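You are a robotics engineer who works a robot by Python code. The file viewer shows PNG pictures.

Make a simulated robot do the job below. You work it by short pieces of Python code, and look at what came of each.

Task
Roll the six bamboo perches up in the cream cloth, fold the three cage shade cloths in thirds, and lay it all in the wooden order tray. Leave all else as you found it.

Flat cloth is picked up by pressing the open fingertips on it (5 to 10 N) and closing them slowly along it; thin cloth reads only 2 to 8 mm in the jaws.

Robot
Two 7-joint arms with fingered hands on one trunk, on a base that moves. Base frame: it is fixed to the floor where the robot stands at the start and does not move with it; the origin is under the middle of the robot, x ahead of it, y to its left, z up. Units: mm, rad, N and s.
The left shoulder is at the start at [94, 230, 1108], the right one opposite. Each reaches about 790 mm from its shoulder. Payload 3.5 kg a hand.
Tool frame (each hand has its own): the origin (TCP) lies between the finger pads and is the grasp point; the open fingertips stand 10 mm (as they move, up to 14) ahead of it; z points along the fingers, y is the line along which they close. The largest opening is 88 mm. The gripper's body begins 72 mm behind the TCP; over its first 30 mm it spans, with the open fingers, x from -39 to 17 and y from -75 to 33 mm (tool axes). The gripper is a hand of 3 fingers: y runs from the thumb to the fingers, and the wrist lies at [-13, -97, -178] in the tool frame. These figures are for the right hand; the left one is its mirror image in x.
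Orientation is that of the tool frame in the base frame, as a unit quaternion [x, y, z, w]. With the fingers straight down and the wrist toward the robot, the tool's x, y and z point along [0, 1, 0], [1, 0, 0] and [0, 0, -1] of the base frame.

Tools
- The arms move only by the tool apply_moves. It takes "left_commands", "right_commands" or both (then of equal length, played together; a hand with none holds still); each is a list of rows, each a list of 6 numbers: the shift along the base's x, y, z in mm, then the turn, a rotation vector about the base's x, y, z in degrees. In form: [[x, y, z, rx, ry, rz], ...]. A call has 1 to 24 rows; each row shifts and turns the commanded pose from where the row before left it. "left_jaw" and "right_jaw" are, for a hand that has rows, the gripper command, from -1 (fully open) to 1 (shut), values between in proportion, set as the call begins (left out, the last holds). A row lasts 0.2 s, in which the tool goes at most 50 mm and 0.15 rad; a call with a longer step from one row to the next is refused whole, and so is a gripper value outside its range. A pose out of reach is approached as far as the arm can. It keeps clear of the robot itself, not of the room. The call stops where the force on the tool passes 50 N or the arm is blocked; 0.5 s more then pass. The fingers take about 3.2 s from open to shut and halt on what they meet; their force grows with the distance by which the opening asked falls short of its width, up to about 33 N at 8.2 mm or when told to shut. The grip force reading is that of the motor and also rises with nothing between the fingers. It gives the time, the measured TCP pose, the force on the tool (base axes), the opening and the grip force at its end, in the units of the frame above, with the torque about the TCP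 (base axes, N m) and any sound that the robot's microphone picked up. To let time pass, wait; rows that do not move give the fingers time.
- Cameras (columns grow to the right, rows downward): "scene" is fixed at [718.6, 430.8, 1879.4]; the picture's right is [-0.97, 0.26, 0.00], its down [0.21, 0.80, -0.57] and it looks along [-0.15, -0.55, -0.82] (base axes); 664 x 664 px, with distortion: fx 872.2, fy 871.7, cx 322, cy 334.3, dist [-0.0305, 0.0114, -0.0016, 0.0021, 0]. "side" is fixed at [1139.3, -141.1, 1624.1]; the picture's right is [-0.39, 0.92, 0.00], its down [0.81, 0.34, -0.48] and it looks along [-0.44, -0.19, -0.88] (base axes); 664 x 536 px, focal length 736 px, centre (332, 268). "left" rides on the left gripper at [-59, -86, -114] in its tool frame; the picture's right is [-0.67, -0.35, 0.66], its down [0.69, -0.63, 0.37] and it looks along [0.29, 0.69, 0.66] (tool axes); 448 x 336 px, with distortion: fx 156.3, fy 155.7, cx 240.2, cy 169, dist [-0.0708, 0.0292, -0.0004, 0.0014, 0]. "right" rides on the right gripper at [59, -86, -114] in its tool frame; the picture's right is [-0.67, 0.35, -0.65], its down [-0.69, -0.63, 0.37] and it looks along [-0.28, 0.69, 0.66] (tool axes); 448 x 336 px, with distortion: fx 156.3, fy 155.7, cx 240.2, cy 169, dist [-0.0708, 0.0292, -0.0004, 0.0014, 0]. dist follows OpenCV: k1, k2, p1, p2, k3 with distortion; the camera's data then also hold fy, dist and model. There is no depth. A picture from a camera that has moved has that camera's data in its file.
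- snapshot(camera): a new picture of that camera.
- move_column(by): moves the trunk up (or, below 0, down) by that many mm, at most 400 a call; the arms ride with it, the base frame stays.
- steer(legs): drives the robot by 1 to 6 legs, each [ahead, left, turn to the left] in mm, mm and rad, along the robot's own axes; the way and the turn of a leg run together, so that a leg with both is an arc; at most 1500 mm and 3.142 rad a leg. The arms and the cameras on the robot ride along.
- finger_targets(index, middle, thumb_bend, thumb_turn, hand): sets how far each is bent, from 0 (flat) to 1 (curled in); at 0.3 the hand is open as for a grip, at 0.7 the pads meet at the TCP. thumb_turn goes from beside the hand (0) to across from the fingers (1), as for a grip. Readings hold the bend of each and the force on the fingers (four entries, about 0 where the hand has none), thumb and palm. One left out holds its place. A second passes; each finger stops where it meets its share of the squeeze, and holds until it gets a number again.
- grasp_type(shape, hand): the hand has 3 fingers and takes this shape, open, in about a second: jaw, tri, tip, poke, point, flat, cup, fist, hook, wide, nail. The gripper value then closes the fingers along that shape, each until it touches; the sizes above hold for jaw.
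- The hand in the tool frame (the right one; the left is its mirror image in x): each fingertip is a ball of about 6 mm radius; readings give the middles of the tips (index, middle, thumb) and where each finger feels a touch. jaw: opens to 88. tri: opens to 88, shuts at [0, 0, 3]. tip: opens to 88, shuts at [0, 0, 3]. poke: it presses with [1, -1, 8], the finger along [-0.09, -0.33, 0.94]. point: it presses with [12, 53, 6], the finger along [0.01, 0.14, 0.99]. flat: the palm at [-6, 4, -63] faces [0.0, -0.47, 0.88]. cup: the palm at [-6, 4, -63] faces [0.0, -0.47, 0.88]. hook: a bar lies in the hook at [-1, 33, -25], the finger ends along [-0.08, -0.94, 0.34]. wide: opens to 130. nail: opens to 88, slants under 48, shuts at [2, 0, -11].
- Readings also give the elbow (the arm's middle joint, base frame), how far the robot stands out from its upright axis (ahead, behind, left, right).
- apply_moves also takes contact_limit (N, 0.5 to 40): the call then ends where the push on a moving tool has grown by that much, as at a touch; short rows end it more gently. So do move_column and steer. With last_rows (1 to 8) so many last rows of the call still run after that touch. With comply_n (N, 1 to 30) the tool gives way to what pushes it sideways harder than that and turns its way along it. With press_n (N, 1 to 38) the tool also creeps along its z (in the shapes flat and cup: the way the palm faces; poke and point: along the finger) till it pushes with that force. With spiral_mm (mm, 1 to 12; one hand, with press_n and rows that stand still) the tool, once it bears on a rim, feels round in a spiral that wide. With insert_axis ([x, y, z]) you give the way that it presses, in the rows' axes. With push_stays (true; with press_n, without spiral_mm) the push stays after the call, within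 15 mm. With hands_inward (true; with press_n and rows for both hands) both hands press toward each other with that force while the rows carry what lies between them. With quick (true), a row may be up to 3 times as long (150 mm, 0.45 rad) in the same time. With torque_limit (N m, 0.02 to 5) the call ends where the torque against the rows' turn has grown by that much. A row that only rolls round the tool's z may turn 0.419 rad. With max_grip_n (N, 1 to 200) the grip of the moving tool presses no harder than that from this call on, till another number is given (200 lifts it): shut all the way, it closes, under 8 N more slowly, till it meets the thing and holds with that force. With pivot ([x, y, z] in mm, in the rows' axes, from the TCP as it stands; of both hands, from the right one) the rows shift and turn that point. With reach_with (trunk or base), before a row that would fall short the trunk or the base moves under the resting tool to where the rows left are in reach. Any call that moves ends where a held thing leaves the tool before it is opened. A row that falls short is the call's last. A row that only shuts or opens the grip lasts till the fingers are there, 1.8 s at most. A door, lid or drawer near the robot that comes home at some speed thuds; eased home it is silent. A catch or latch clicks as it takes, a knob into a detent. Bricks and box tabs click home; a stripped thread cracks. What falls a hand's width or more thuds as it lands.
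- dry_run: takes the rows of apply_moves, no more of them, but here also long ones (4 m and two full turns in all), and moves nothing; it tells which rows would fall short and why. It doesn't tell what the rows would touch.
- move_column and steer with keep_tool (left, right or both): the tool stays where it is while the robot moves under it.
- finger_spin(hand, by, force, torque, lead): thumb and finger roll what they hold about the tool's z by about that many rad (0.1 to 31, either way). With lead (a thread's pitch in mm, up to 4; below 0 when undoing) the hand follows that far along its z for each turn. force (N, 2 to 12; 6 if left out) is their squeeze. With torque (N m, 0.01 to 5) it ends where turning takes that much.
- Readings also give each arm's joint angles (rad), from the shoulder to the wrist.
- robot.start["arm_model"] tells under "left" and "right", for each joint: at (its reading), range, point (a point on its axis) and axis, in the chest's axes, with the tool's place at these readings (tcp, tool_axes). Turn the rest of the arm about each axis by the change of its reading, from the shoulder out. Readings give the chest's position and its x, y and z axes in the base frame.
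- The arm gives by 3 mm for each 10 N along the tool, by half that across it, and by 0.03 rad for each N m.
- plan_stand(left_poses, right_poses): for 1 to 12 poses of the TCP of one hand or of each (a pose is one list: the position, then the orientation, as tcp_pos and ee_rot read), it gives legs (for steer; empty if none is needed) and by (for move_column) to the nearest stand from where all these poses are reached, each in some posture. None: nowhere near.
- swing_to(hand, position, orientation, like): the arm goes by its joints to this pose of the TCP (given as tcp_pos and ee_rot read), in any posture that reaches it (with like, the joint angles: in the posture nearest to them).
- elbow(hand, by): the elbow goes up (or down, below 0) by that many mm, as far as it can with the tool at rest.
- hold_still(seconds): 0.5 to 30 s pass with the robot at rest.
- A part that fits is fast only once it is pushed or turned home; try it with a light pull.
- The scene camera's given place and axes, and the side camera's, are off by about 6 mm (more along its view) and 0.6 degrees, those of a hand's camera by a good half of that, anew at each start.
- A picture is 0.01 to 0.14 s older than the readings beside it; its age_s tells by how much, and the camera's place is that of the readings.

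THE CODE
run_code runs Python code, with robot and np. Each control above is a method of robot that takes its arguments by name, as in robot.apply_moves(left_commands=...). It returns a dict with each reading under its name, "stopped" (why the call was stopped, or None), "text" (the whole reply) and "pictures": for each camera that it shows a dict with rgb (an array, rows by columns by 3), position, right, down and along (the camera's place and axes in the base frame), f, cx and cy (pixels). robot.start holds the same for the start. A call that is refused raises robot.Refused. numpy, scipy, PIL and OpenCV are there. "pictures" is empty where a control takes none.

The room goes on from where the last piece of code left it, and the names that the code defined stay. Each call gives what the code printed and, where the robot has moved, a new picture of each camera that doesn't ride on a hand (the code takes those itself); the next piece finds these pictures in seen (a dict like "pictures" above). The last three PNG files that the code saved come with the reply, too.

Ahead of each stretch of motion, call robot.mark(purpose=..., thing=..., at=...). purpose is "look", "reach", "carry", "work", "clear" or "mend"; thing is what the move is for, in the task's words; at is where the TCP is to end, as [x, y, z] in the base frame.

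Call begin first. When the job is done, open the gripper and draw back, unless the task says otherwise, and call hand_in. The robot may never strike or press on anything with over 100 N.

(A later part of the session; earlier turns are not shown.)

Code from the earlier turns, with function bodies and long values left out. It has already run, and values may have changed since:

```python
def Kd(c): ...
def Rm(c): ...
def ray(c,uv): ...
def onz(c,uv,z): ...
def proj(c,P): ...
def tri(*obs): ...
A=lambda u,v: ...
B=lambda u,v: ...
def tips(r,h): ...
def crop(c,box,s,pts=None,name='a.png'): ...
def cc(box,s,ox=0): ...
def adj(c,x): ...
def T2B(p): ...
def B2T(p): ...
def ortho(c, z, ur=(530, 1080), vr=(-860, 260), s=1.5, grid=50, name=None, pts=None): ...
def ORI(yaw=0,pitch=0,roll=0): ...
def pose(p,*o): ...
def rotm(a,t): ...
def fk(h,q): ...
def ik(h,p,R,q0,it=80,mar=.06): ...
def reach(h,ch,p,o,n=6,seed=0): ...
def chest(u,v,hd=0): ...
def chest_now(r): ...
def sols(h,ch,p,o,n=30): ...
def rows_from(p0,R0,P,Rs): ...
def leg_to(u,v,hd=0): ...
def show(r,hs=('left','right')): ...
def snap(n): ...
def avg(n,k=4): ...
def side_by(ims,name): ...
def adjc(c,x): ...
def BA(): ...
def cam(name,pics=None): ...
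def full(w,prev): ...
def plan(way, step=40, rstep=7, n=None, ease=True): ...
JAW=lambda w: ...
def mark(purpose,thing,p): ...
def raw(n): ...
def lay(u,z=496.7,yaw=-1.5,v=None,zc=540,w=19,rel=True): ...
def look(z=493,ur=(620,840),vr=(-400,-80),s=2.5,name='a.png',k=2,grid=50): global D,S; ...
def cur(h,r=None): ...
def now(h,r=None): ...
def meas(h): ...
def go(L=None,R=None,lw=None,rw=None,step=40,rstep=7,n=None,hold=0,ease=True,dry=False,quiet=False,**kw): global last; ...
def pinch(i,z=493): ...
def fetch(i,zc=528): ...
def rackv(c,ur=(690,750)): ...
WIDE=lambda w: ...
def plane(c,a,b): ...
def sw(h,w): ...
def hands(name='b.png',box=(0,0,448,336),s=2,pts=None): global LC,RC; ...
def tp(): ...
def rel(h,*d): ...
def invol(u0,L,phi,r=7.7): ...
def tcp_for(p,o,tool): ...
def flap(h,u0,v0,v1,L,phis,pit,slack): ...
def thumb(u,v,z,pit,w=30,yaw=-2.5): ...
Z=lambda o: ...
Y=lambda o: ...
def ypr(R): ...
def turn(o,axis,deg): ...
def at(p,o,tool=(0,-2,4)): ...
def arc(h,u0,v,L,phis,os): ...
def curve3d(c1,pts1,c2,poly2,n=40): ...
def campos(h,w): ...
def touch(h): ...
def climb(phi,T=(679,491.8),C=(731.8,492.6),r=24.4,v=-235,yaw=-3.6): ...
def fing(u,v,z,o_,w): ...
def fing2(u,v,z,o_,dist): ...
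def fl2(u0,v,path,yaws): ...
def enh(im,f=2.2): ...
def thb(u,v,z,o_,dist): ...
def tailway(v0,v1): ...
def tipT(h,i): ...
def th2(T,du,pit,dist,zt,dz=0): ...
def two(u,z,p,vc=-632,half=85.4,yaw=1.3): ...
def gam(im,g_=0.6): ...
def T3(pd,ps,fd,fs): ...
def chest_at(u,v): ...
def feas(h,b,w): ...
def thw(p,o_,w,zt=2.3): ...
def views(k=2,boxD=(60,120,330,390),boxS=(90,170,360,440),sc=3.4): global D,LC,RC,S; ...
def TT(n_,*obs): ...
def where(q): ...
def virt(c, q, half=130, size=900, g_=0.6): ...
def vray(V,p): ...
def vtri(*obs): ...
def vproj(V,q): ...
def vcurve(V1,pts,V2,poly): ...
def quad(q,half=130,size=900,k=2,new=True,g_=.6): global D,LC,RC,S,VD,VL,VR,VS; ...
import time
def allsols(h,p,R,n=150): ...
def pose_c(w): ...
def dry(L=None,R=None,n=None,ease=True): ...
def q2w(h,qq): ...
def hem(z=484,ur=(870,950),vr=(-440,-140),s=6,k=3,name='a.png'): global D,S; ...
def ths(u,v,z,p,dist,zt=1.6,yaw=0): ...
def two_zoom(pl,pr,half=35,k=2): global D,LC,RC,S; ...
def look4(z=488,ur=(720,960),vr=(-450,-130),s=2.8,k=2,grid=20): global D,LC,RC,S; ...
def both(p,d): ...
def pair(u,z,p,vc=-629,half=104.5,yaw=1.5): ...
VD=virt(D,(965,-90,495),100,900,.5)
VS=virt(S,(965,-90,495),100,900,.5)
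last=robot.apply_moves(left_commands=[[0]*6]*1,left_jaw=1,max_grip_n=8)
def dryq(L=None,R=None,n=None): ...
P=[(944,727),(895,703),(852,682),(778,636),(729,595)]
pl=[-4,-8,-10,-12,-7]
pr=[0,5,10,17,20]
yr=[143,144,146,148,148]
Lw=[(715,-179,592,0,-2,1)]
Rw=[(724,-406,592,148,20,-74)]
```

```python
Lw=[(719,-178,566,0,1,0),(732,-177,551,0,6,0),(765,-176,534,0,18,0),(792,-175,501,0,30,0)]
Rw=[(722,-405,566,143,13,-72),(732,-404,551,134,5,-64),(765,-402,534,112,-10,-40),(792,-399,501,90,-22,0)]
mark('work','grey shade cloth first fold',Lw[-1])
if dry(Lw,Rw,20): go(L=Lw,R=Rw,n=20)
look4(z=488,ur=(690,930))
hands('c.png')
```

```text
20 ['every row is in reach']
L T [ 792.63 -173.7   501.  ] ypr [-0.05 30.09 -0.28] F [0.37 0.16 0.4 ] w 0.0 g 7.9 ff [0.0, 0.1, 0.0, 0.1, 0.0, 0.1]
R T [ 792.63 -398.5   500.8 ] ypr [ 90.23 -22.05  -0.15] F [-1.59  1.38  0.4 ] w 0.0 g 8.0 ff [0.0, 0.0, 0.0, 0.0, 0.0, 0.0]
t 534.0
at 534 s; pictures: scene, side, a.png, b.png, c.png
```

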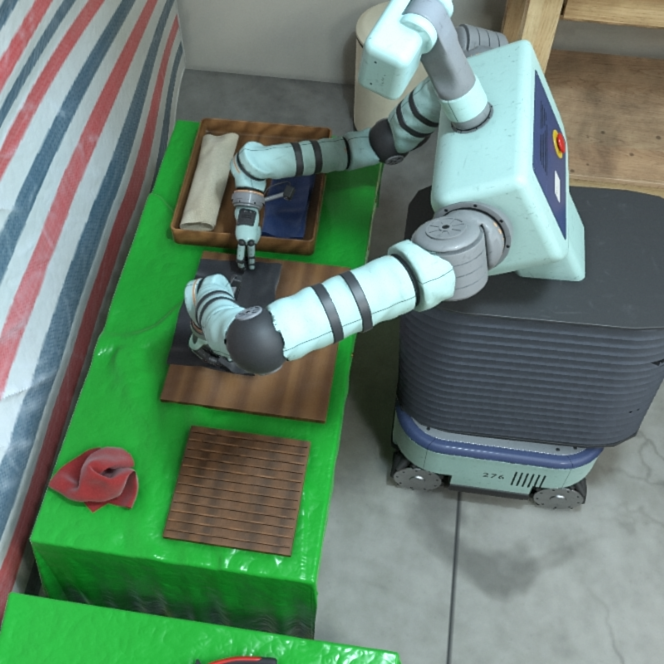

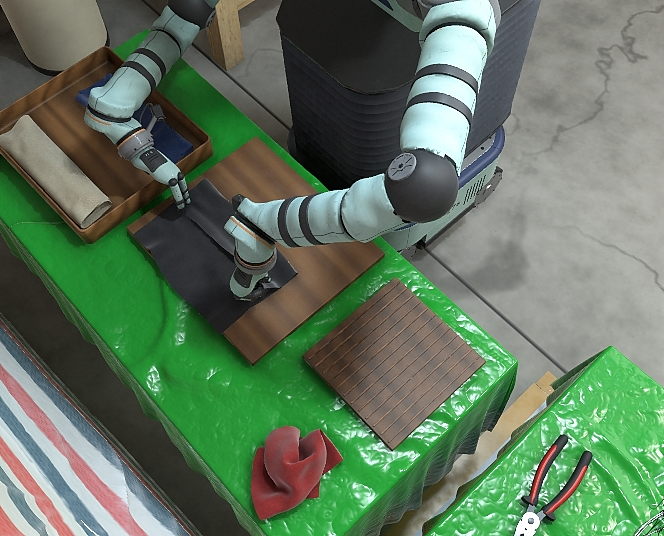

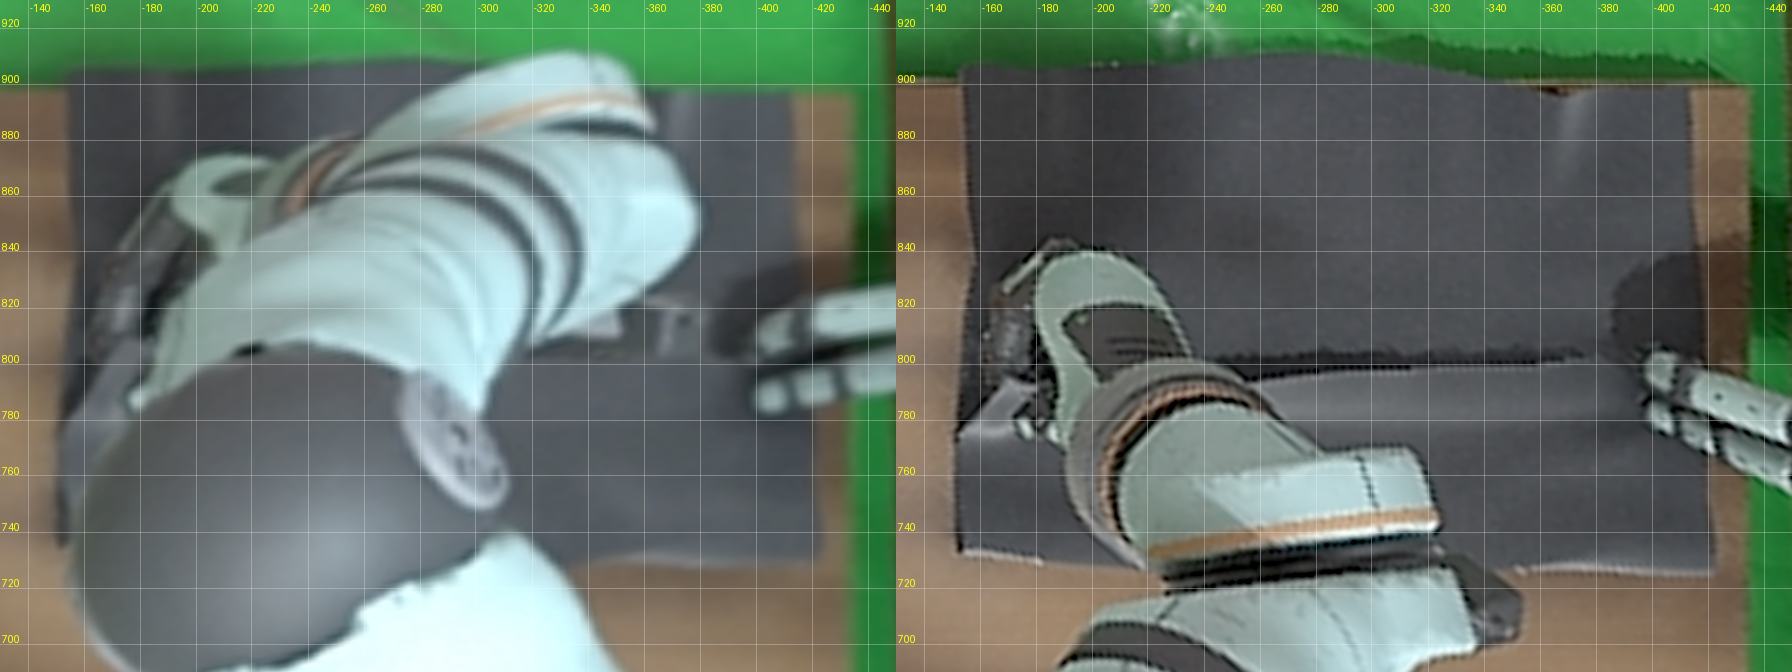

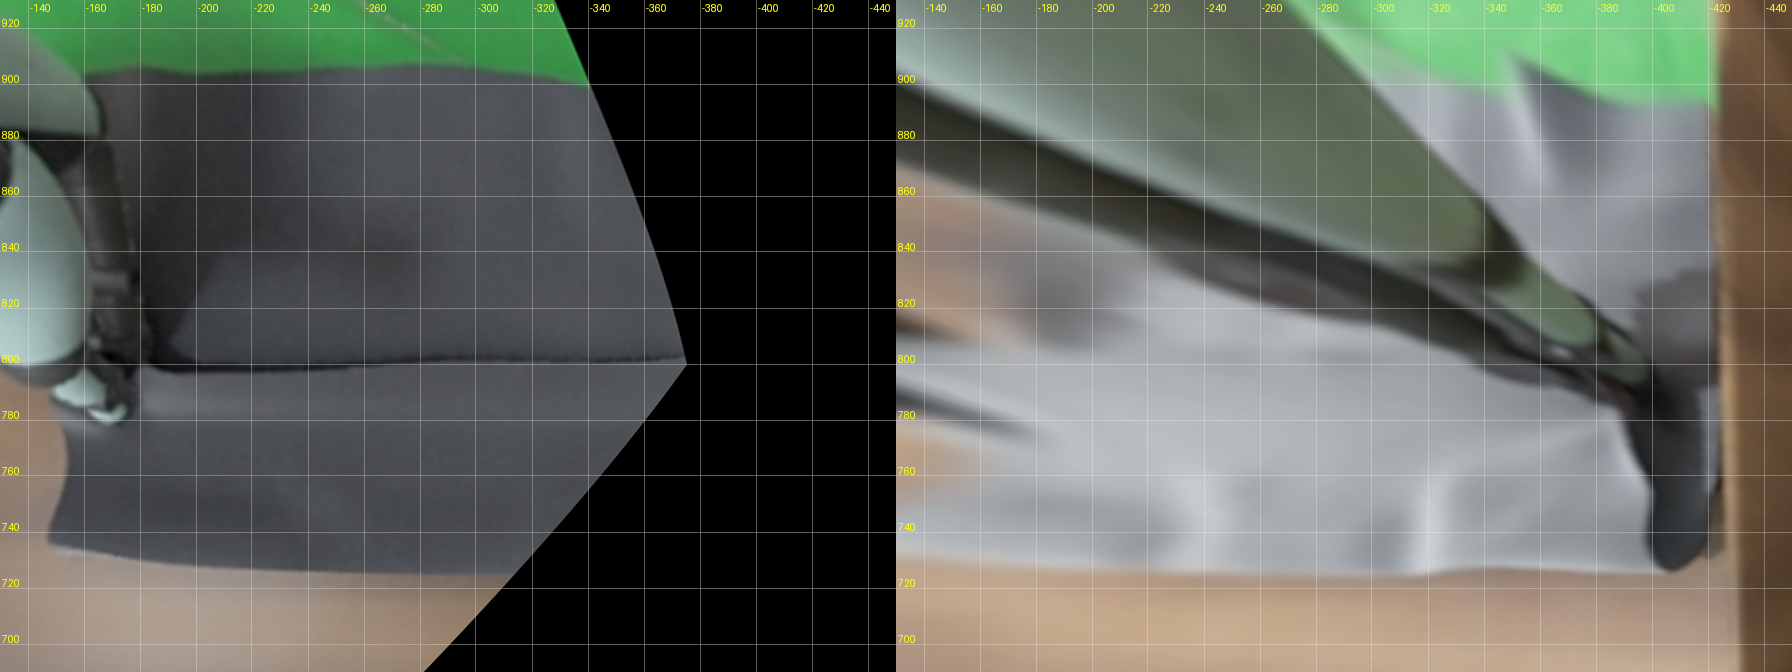

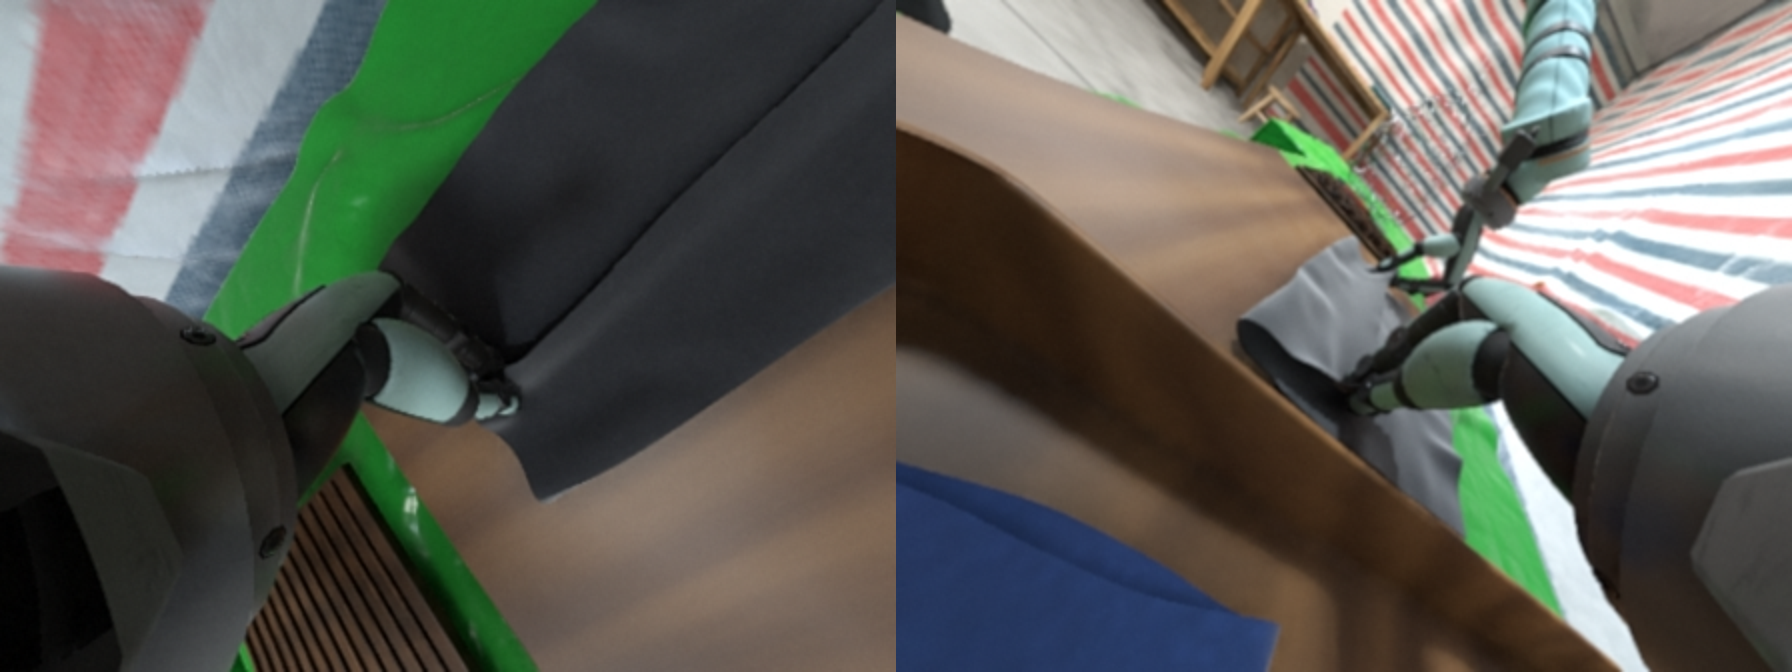

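```python
go(L=[(798,-175,500.5,0,30,0)],R=[(798,-399,500.5,90,-22,0)],n=2,quiet=True)
mark('clear','grey shade cloth',(806,-174,508))
go(L=[(806,-174,508,0,29,0)],R=[(800,-404,506,90,-21,0)],lw=21,rw=21,n=4,max_grip_n=9)
Lw=[(825,-176,524,0,24,0),(865,-178,530,0,15,0),ths(884,-178,503,8,33.5)]
Rw=[(810,-409,528,72,-14,0),(855,-400,540,28,0,0),ths(878,-392,503,8,33.5)]
mark('reach','grey shade cloth far hem',Lw[-1])
if dry(Lw,Rw,16): go(L=Lw,R=Rw,n=16)
print(last['right_joint angles'],last['left_joint angles'])
print([tipT(h,i).round(1) for h in('left','right') for i in range(3)])
look4(z=486,ur=(700,940))
```

```text
L T [ 806.35 -172.62  507.9 ] ypr [ 0.05 28.9  -0.17] F [-0.25  1.31 -1.1 ] w 21.3 g 0.0 ff [0.0, 0.0, 0.1, 0.1, 0.0, 0.1]
R T [ 801.21 -403.15  505.4 ] ypr [ 90.37 -21.57  -0.16] F [-1.64  1.25  1.  ] w 20.4 g 0.1 ff [0.0, 0.0, 0.0, 0.0, 0.0, 0.0]
t 536.3
16 ['every row is in reach']
L T [ 901.17 -176.59  502.2 ] ypr [0.12 7.95 0.  ] F [-0.7   0.35 -0.7 ] w 21.3 g 0.1 ff [0.0, 0.0, 0.0, 0.0, 0.0, 0.1]
R T [ 895.7  -391.12  502.3 ] ypr [ 0.37  7.76 -0.11] F [-2.6  -2.55 -0.6 ] w 20.2 g 0.0 ff [0.0, 0.1, 0.0, 0.0, 0.0, 0.0]
t 540.0
[1.203, 0.213, -0.576, 1.281, 0.654, -1.651, 1.297] [1.758, 1.016, -1.773, 1.546, 1.107, -0.878, 1.627]
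[array([ 916.6, -181.1,  495.8]), array([ 917.7, -167.2,  497. ]), array([ 884.6, -176.8,  502.2]), array([ 911.6, -386.1,  495.9]), array([ 912.2, -399.8,  496.9]), array([ 878.9, -391.1,  501.9])]
at 540 s; pictures: scene, side, a.png, b.png
```

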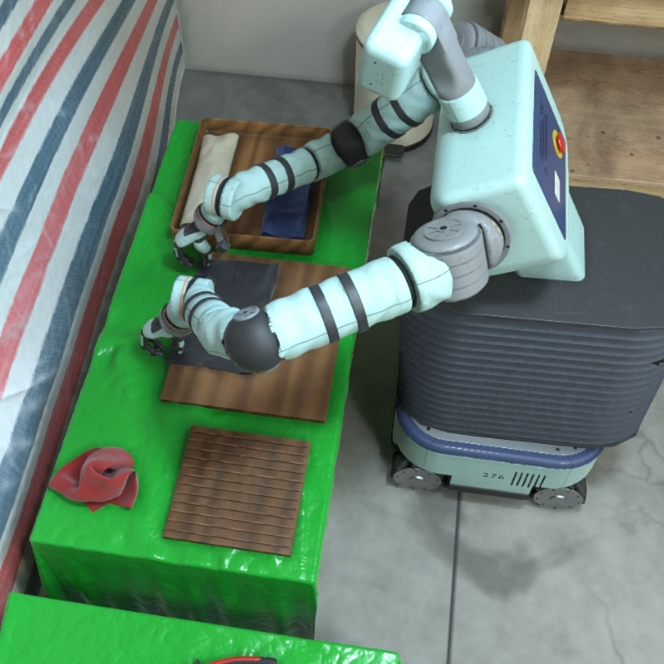

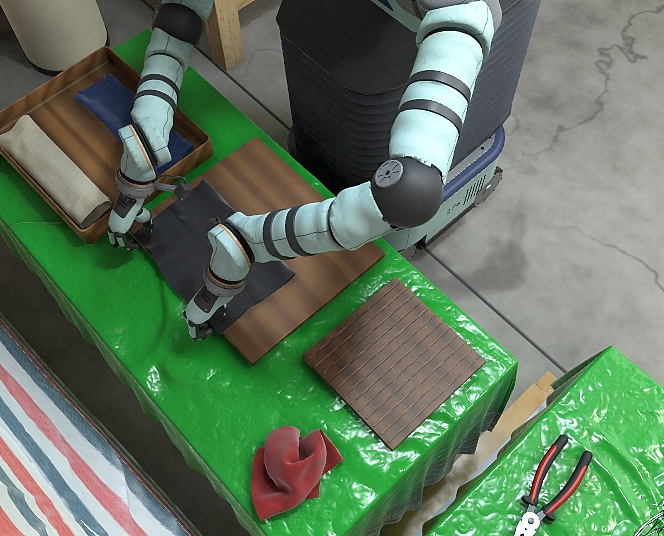

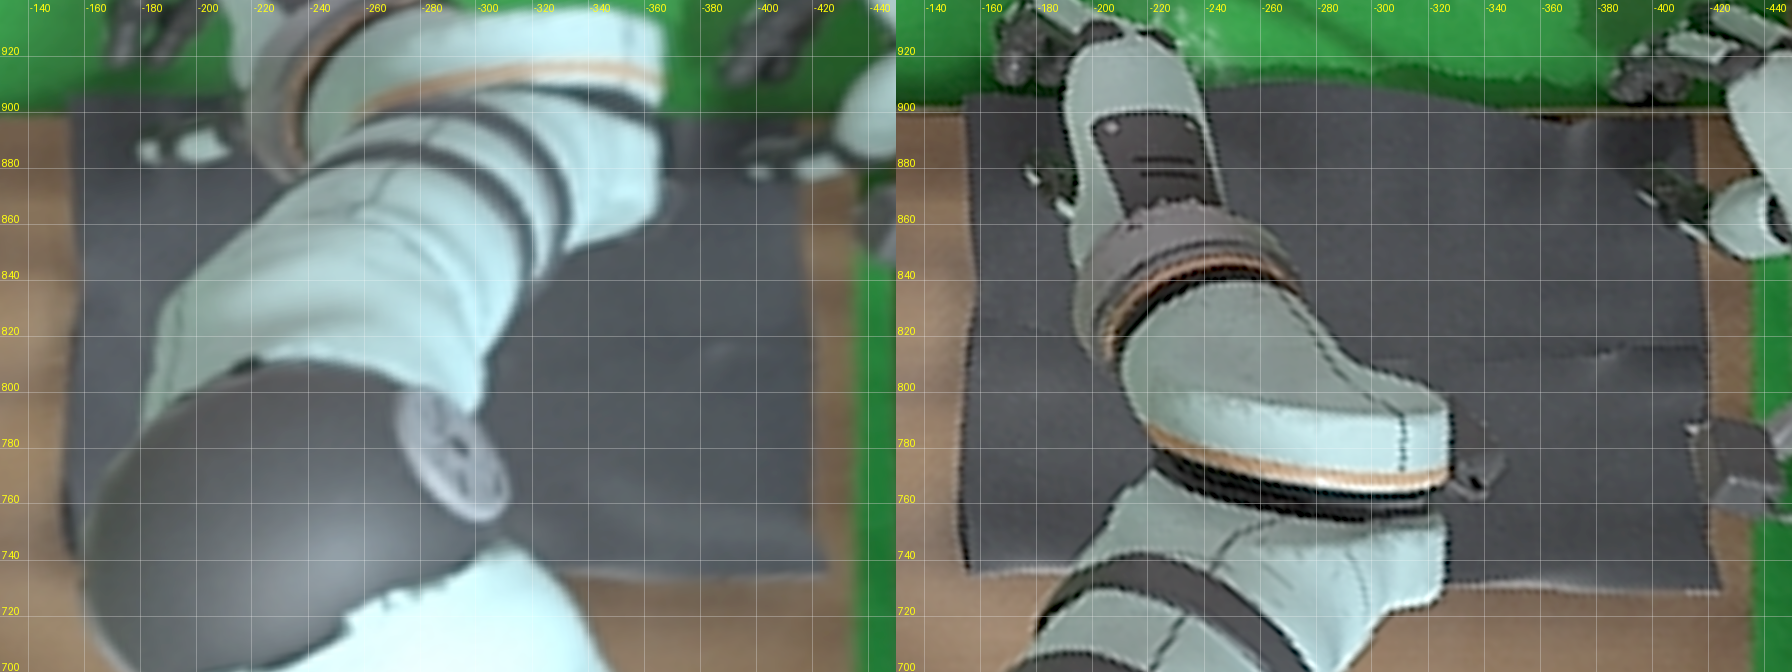

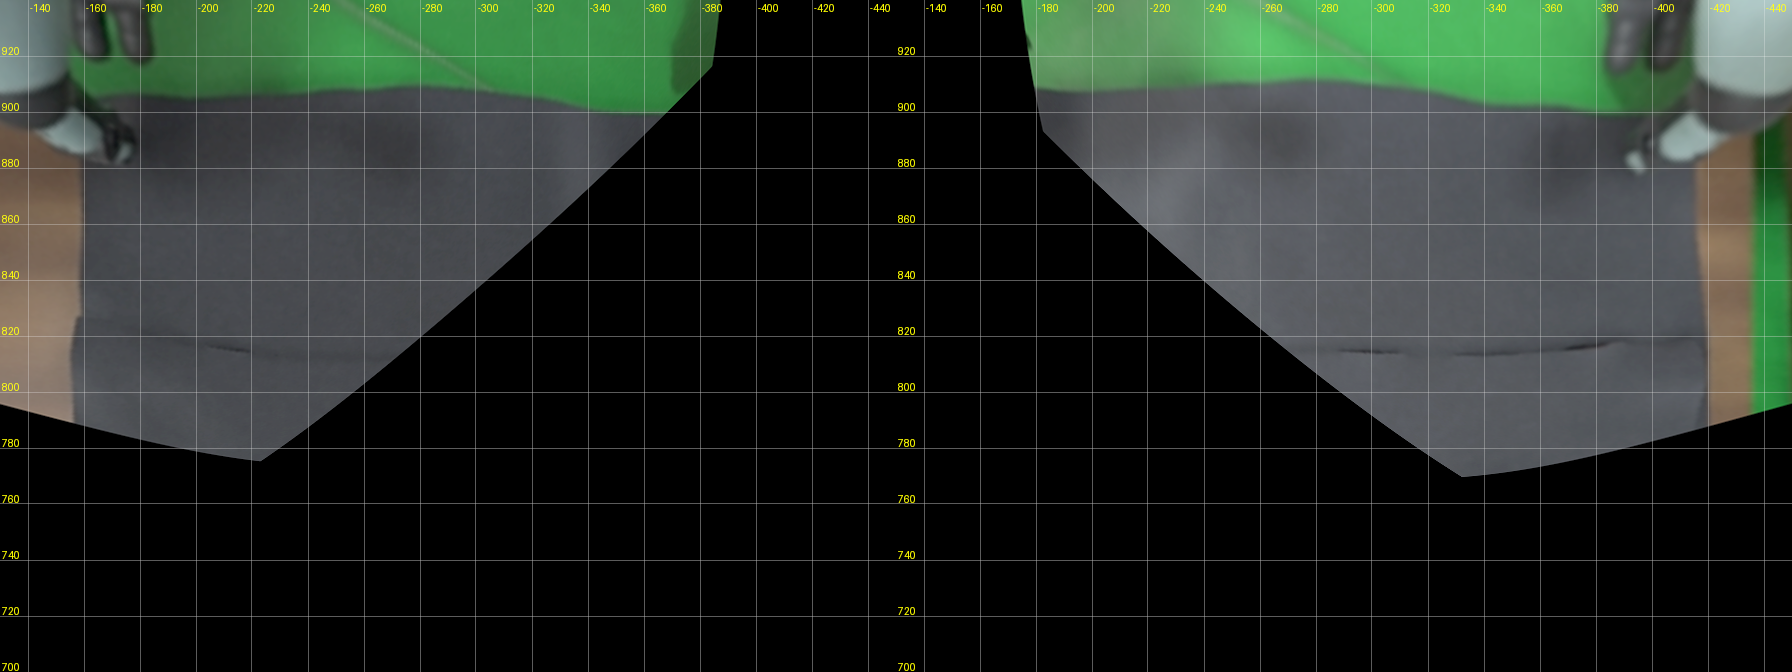

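```python
mark('reach','grey shade cloth far hem',(897,-178,488))
go(L=[ths(885.5,-179,494,9,33.5),ths(886,-179,491.2,10,33.5),ths(887,-179,491.2,11,33.5)],R=[ths(879.5,-394,494,9,33.5),ths(880,-394,491,10,33.5),ths(888,-394,491,11,33.5)],n=6)
print([tipT(h,i).round(1) for h in('left','right') for i in range(3)])
go(L=[ths(887,-179,491.2,16,27),ths(887,-179,491.2,21,21)],R=[ths(888,-394,491,16,27),ths(888,-394,491,21,21)],lw=9,rw=9,n=3,hold=1,max_grip_n=9)
print([tipT(h,i).round(1) for h in('left','right') for i in range(3)])
two_zoom((898,-179,488),(898,-393,488))
```

```text
L T [ 903.76 -177.53  490.3 ] ypr [ 0.24 10.91 -0.1 ] F [-0.57  0.3   1.5 ] w 21.6 g 0.1 ff [0.0, 0.1, 0.0, 0.2, 0.0, 0.0]
R T [ 906.12 -393.    490.4 ] ypr [ 0.11 10.98  0.2 ] F [-4.34 -3.31  4.6 ] w 22.7 g 0.0 ff [0.1, 0.0, 0.0, 0.1, 0.1, 0.0]
t 541.7
[array([ 918.9, -182. ,  483.1]), array([ 920. , -168.1,  484.2]), array([ 885.3, -176.5,  491.8]), array([ 921.7, -388.1,  483.1]), array([ 922.2, -401.8,  484.1]), array([ 886.7, -393.1,  492.2])]
L T [ 898.12 -177.59  489.8 ] ypr [ 0.16 20.84 -0.25] F [2.45 0.63 1.6 ] w 8.1 g 4.8 ff [2.6, 0.0, 0.0, 0.1, 0.0, 0.0]
R T [ 900.07 -393.14  488.5 ] ypr [ 0.23 20.99  0.15] F [-0.76 -3.5   1.7 ] w 12.3 g 9.0 ff [0.0, 0.1, 0.0, 0.0, 0.0, 0.0]
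t 543.0
[array([ 903.4, -182.5,  484.7]), array([ 904.6, -168.4,  483.9]), array([ 892.2, -179. ,  491. ]), array([ 906.3, -388.2,  483.8]), array([ 909.9, -402.4,  481.5]), array([ 888.1, -393.2,  491. ])]
at 544 s; pictures: scene, side, a.png, b.png
```

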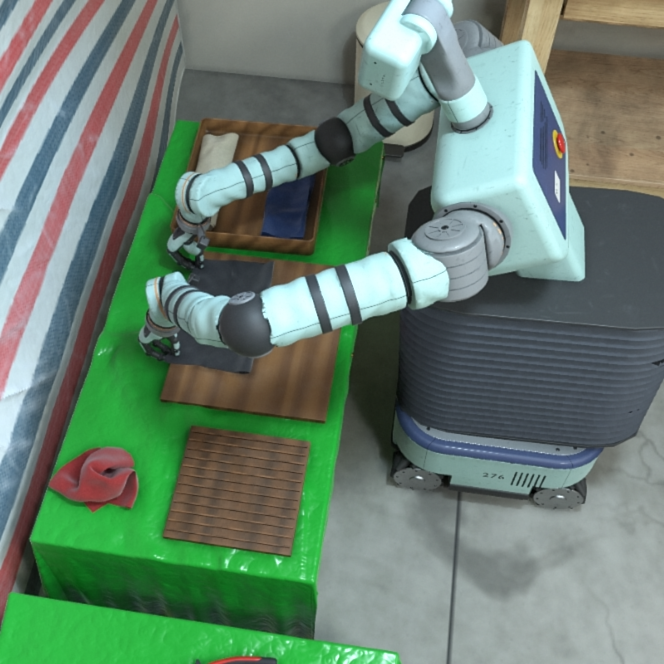

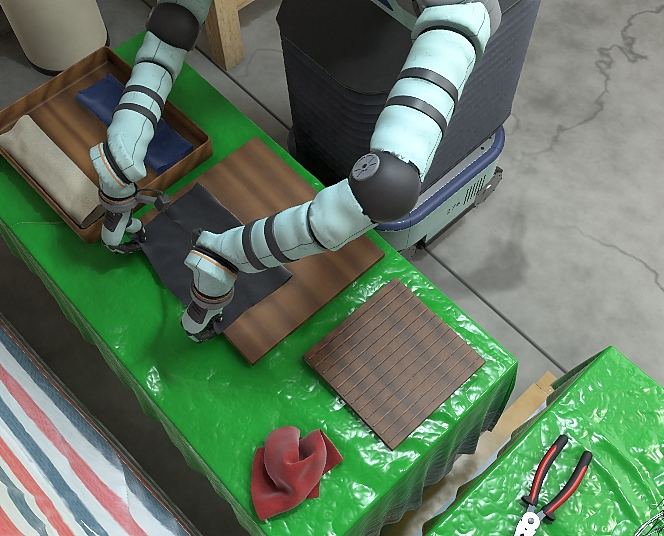

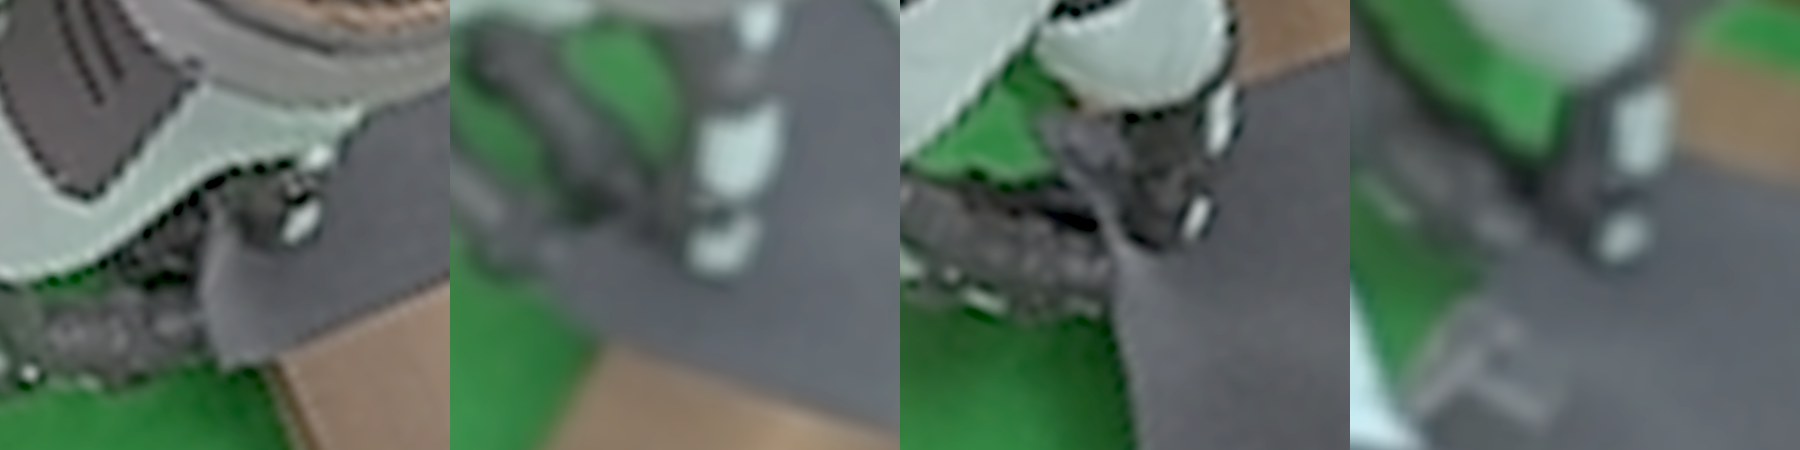

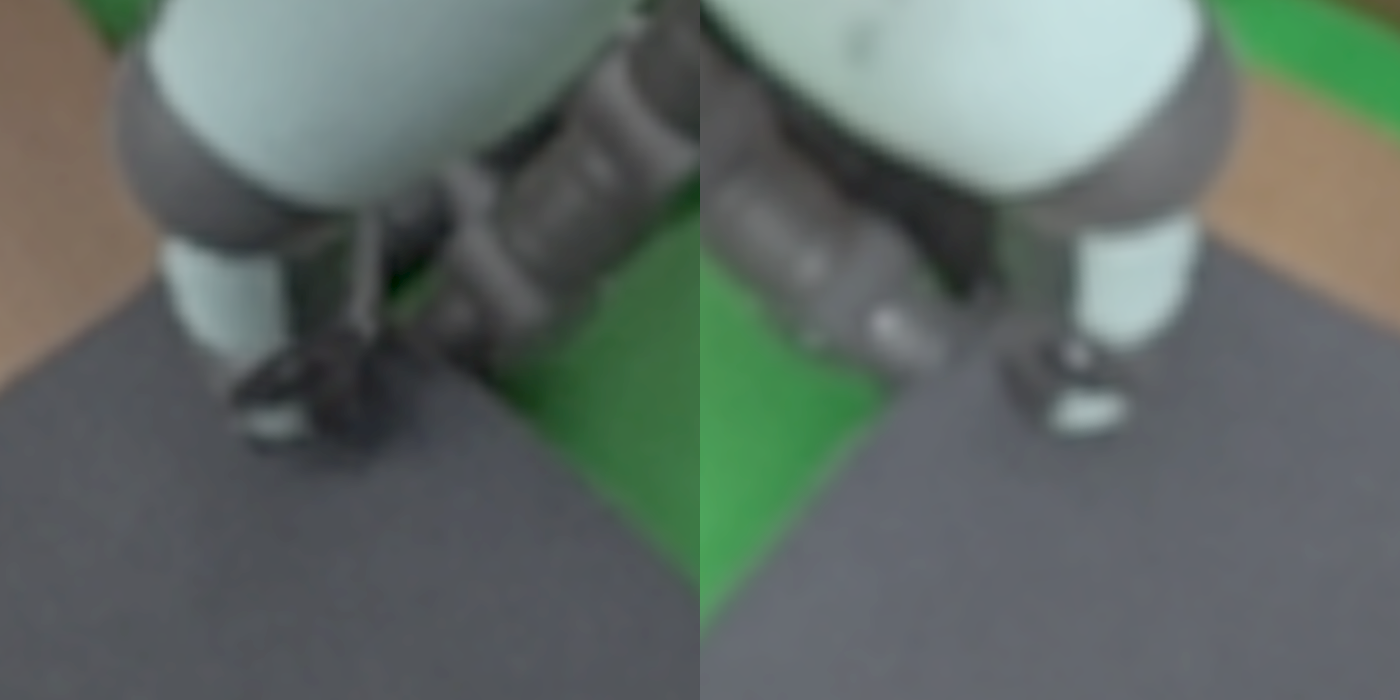

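```python
go(L=[rel('left',0.5,0,0.8)],R=[rel('right',0,0,0.8)],lw=0,rw=0,n=2,hold=1,max_grip_n=9)
Lw=[(903,-179,501,0,19,0),(918,-179,517,0,16,0)];Rw=[(904,-394,501,0,19,0),(918,-394,517,0,16,0)]
mark('work','grey shade cloth second fold',(970,-179,525))
go(L=Lw,R=Rw,n=5)
look4(z=486,ur=(720,960))
```

```text
L T [ 898.71 -177.45  490.1 ] ypr [ 0.16 20.84 -0.25] F [ 1.56 -0.08  1.5 ] w 5.6 g 5.2 ff [1.9, 0.1, 0.0, 0.0, 0.0, 0.1]
R T [ 900.49 -392.85  490.  ] ypr [ 0.23 20.99  0.15] F [-2.49 -2.29  3.8 ] w 5.9 g 5.4 ff [0.3, 0.0, 0.1, 0.0, 0.0, 0.0]
t 544.7
L T [ 918.05 -177.51  517.2 ] ypr [ 0.1  16.01 -0.09] F [-1.48  0.88 -1.5 ] w 1.7 g 8.8 ff [0.0, 0.0, 0.0, 0.1, 0.0, 0.0]
R T [ 920.15 -392.88  516.7 ] ypr [ 0.15 15.92  0.27] F [-3.25 -2.29  0.1 ] w 2.2 g 9.0 ff [0.0, 0.0, 0.1, 0.0, 0.1, 0.1]
t 546.2
at 546 s; pictures: scene, side, a.png, b.png
```

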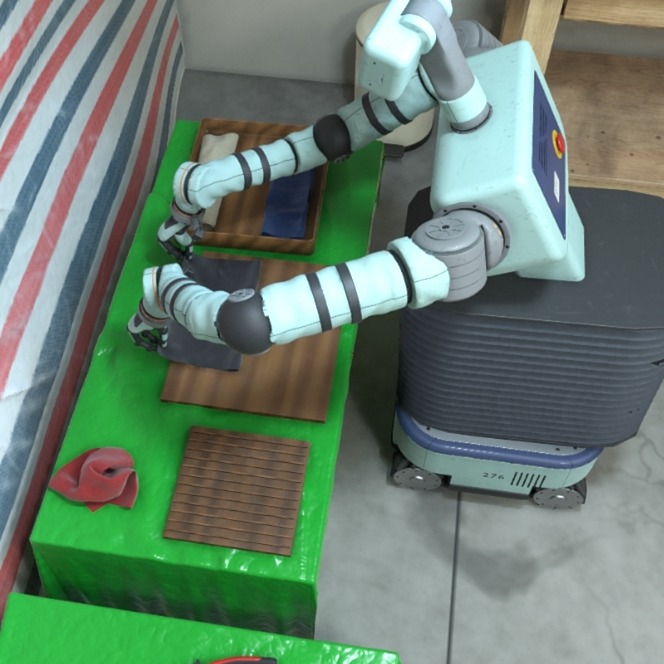

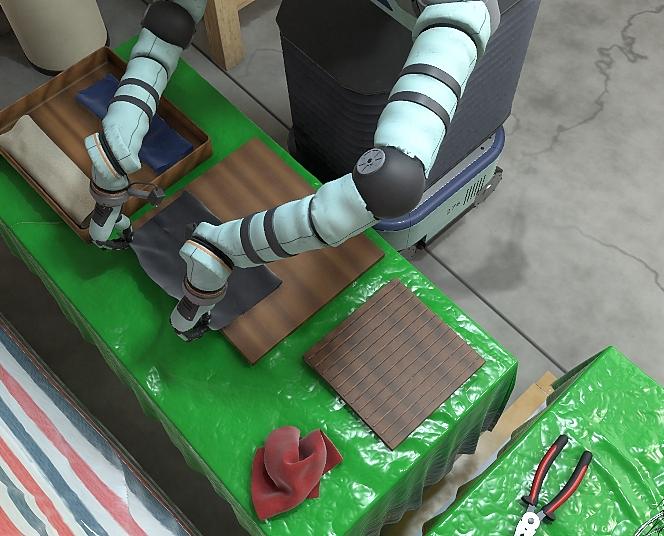

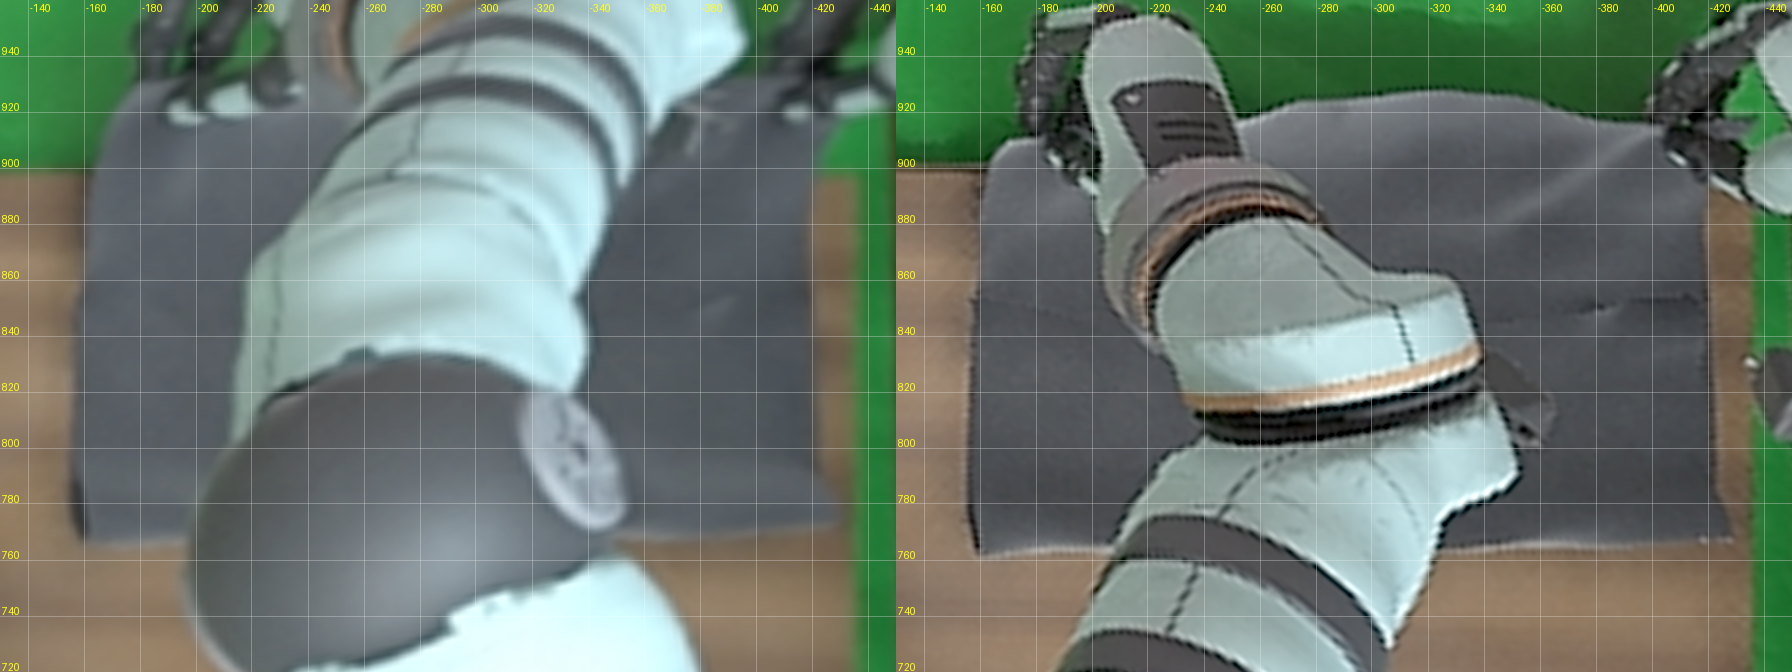

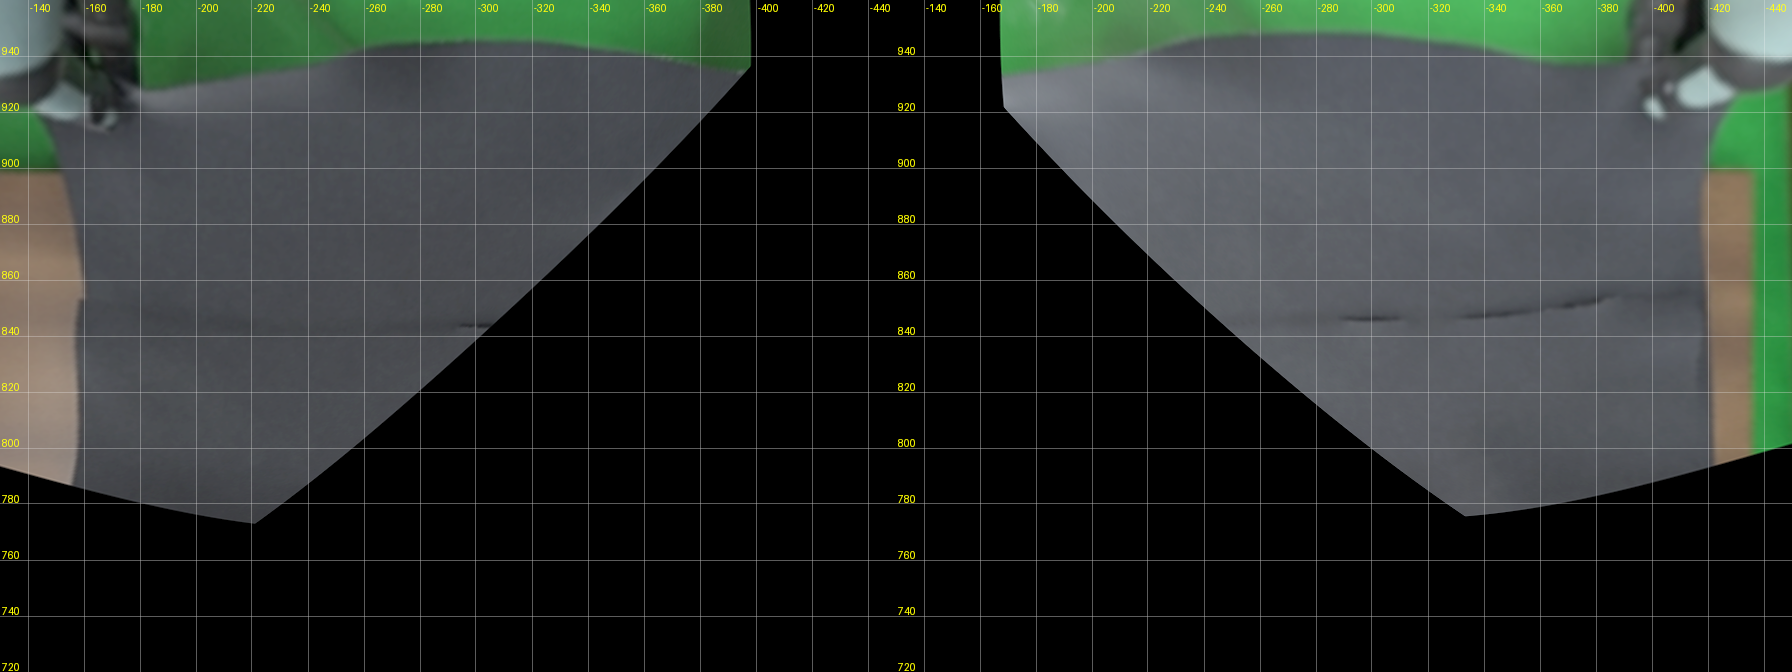

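```python
mark('work','grey shade cloth second fold',(851,-177,505))
go(L=[(968,-178,525,0,8,0)],R=[(966,-396,525,0,8,0)],n=6,quiet=True)
Lw=[(947,-177,546,0,3,0),(912,-177,557,0,-5,0),(875,-176,539,0,-17,0),(850,-176,505,0,-28,0)]
Rw=[(946,-395,546,0,3,0),(912,-395,556,0,-5,0),(875,-395,539,0,-17,0),(850,-395,505,0,-28,0)]
if dry(Lw,Rw,15): go(L=Lw,R=Rw,n=15)
look4(z=491,ur=(740,980))
```

```text
15 ['every row is in reach']
L T [ 849.8  -174.91  505.2 ] ypr [  0.25 -27.93  -0.08] F [ 0.11 -0.5  -0.5 ] w 0.0 g 8.3 ff [0.0, 0.1, 0.0, 0.0, 0.1, 0.1]
R T [ 851.8  -394.04  504.1 ] ypr [  0.12 -28.25   0.02] F [-2.79 -2.86 -0.1 ] w 2.0 g 9.3 ff [0.0, 0.0, 0.0, 0.0, 0.0, 0.1]
t 553.1
at 553 s; pictures: scene, side, a.png, b.png
```

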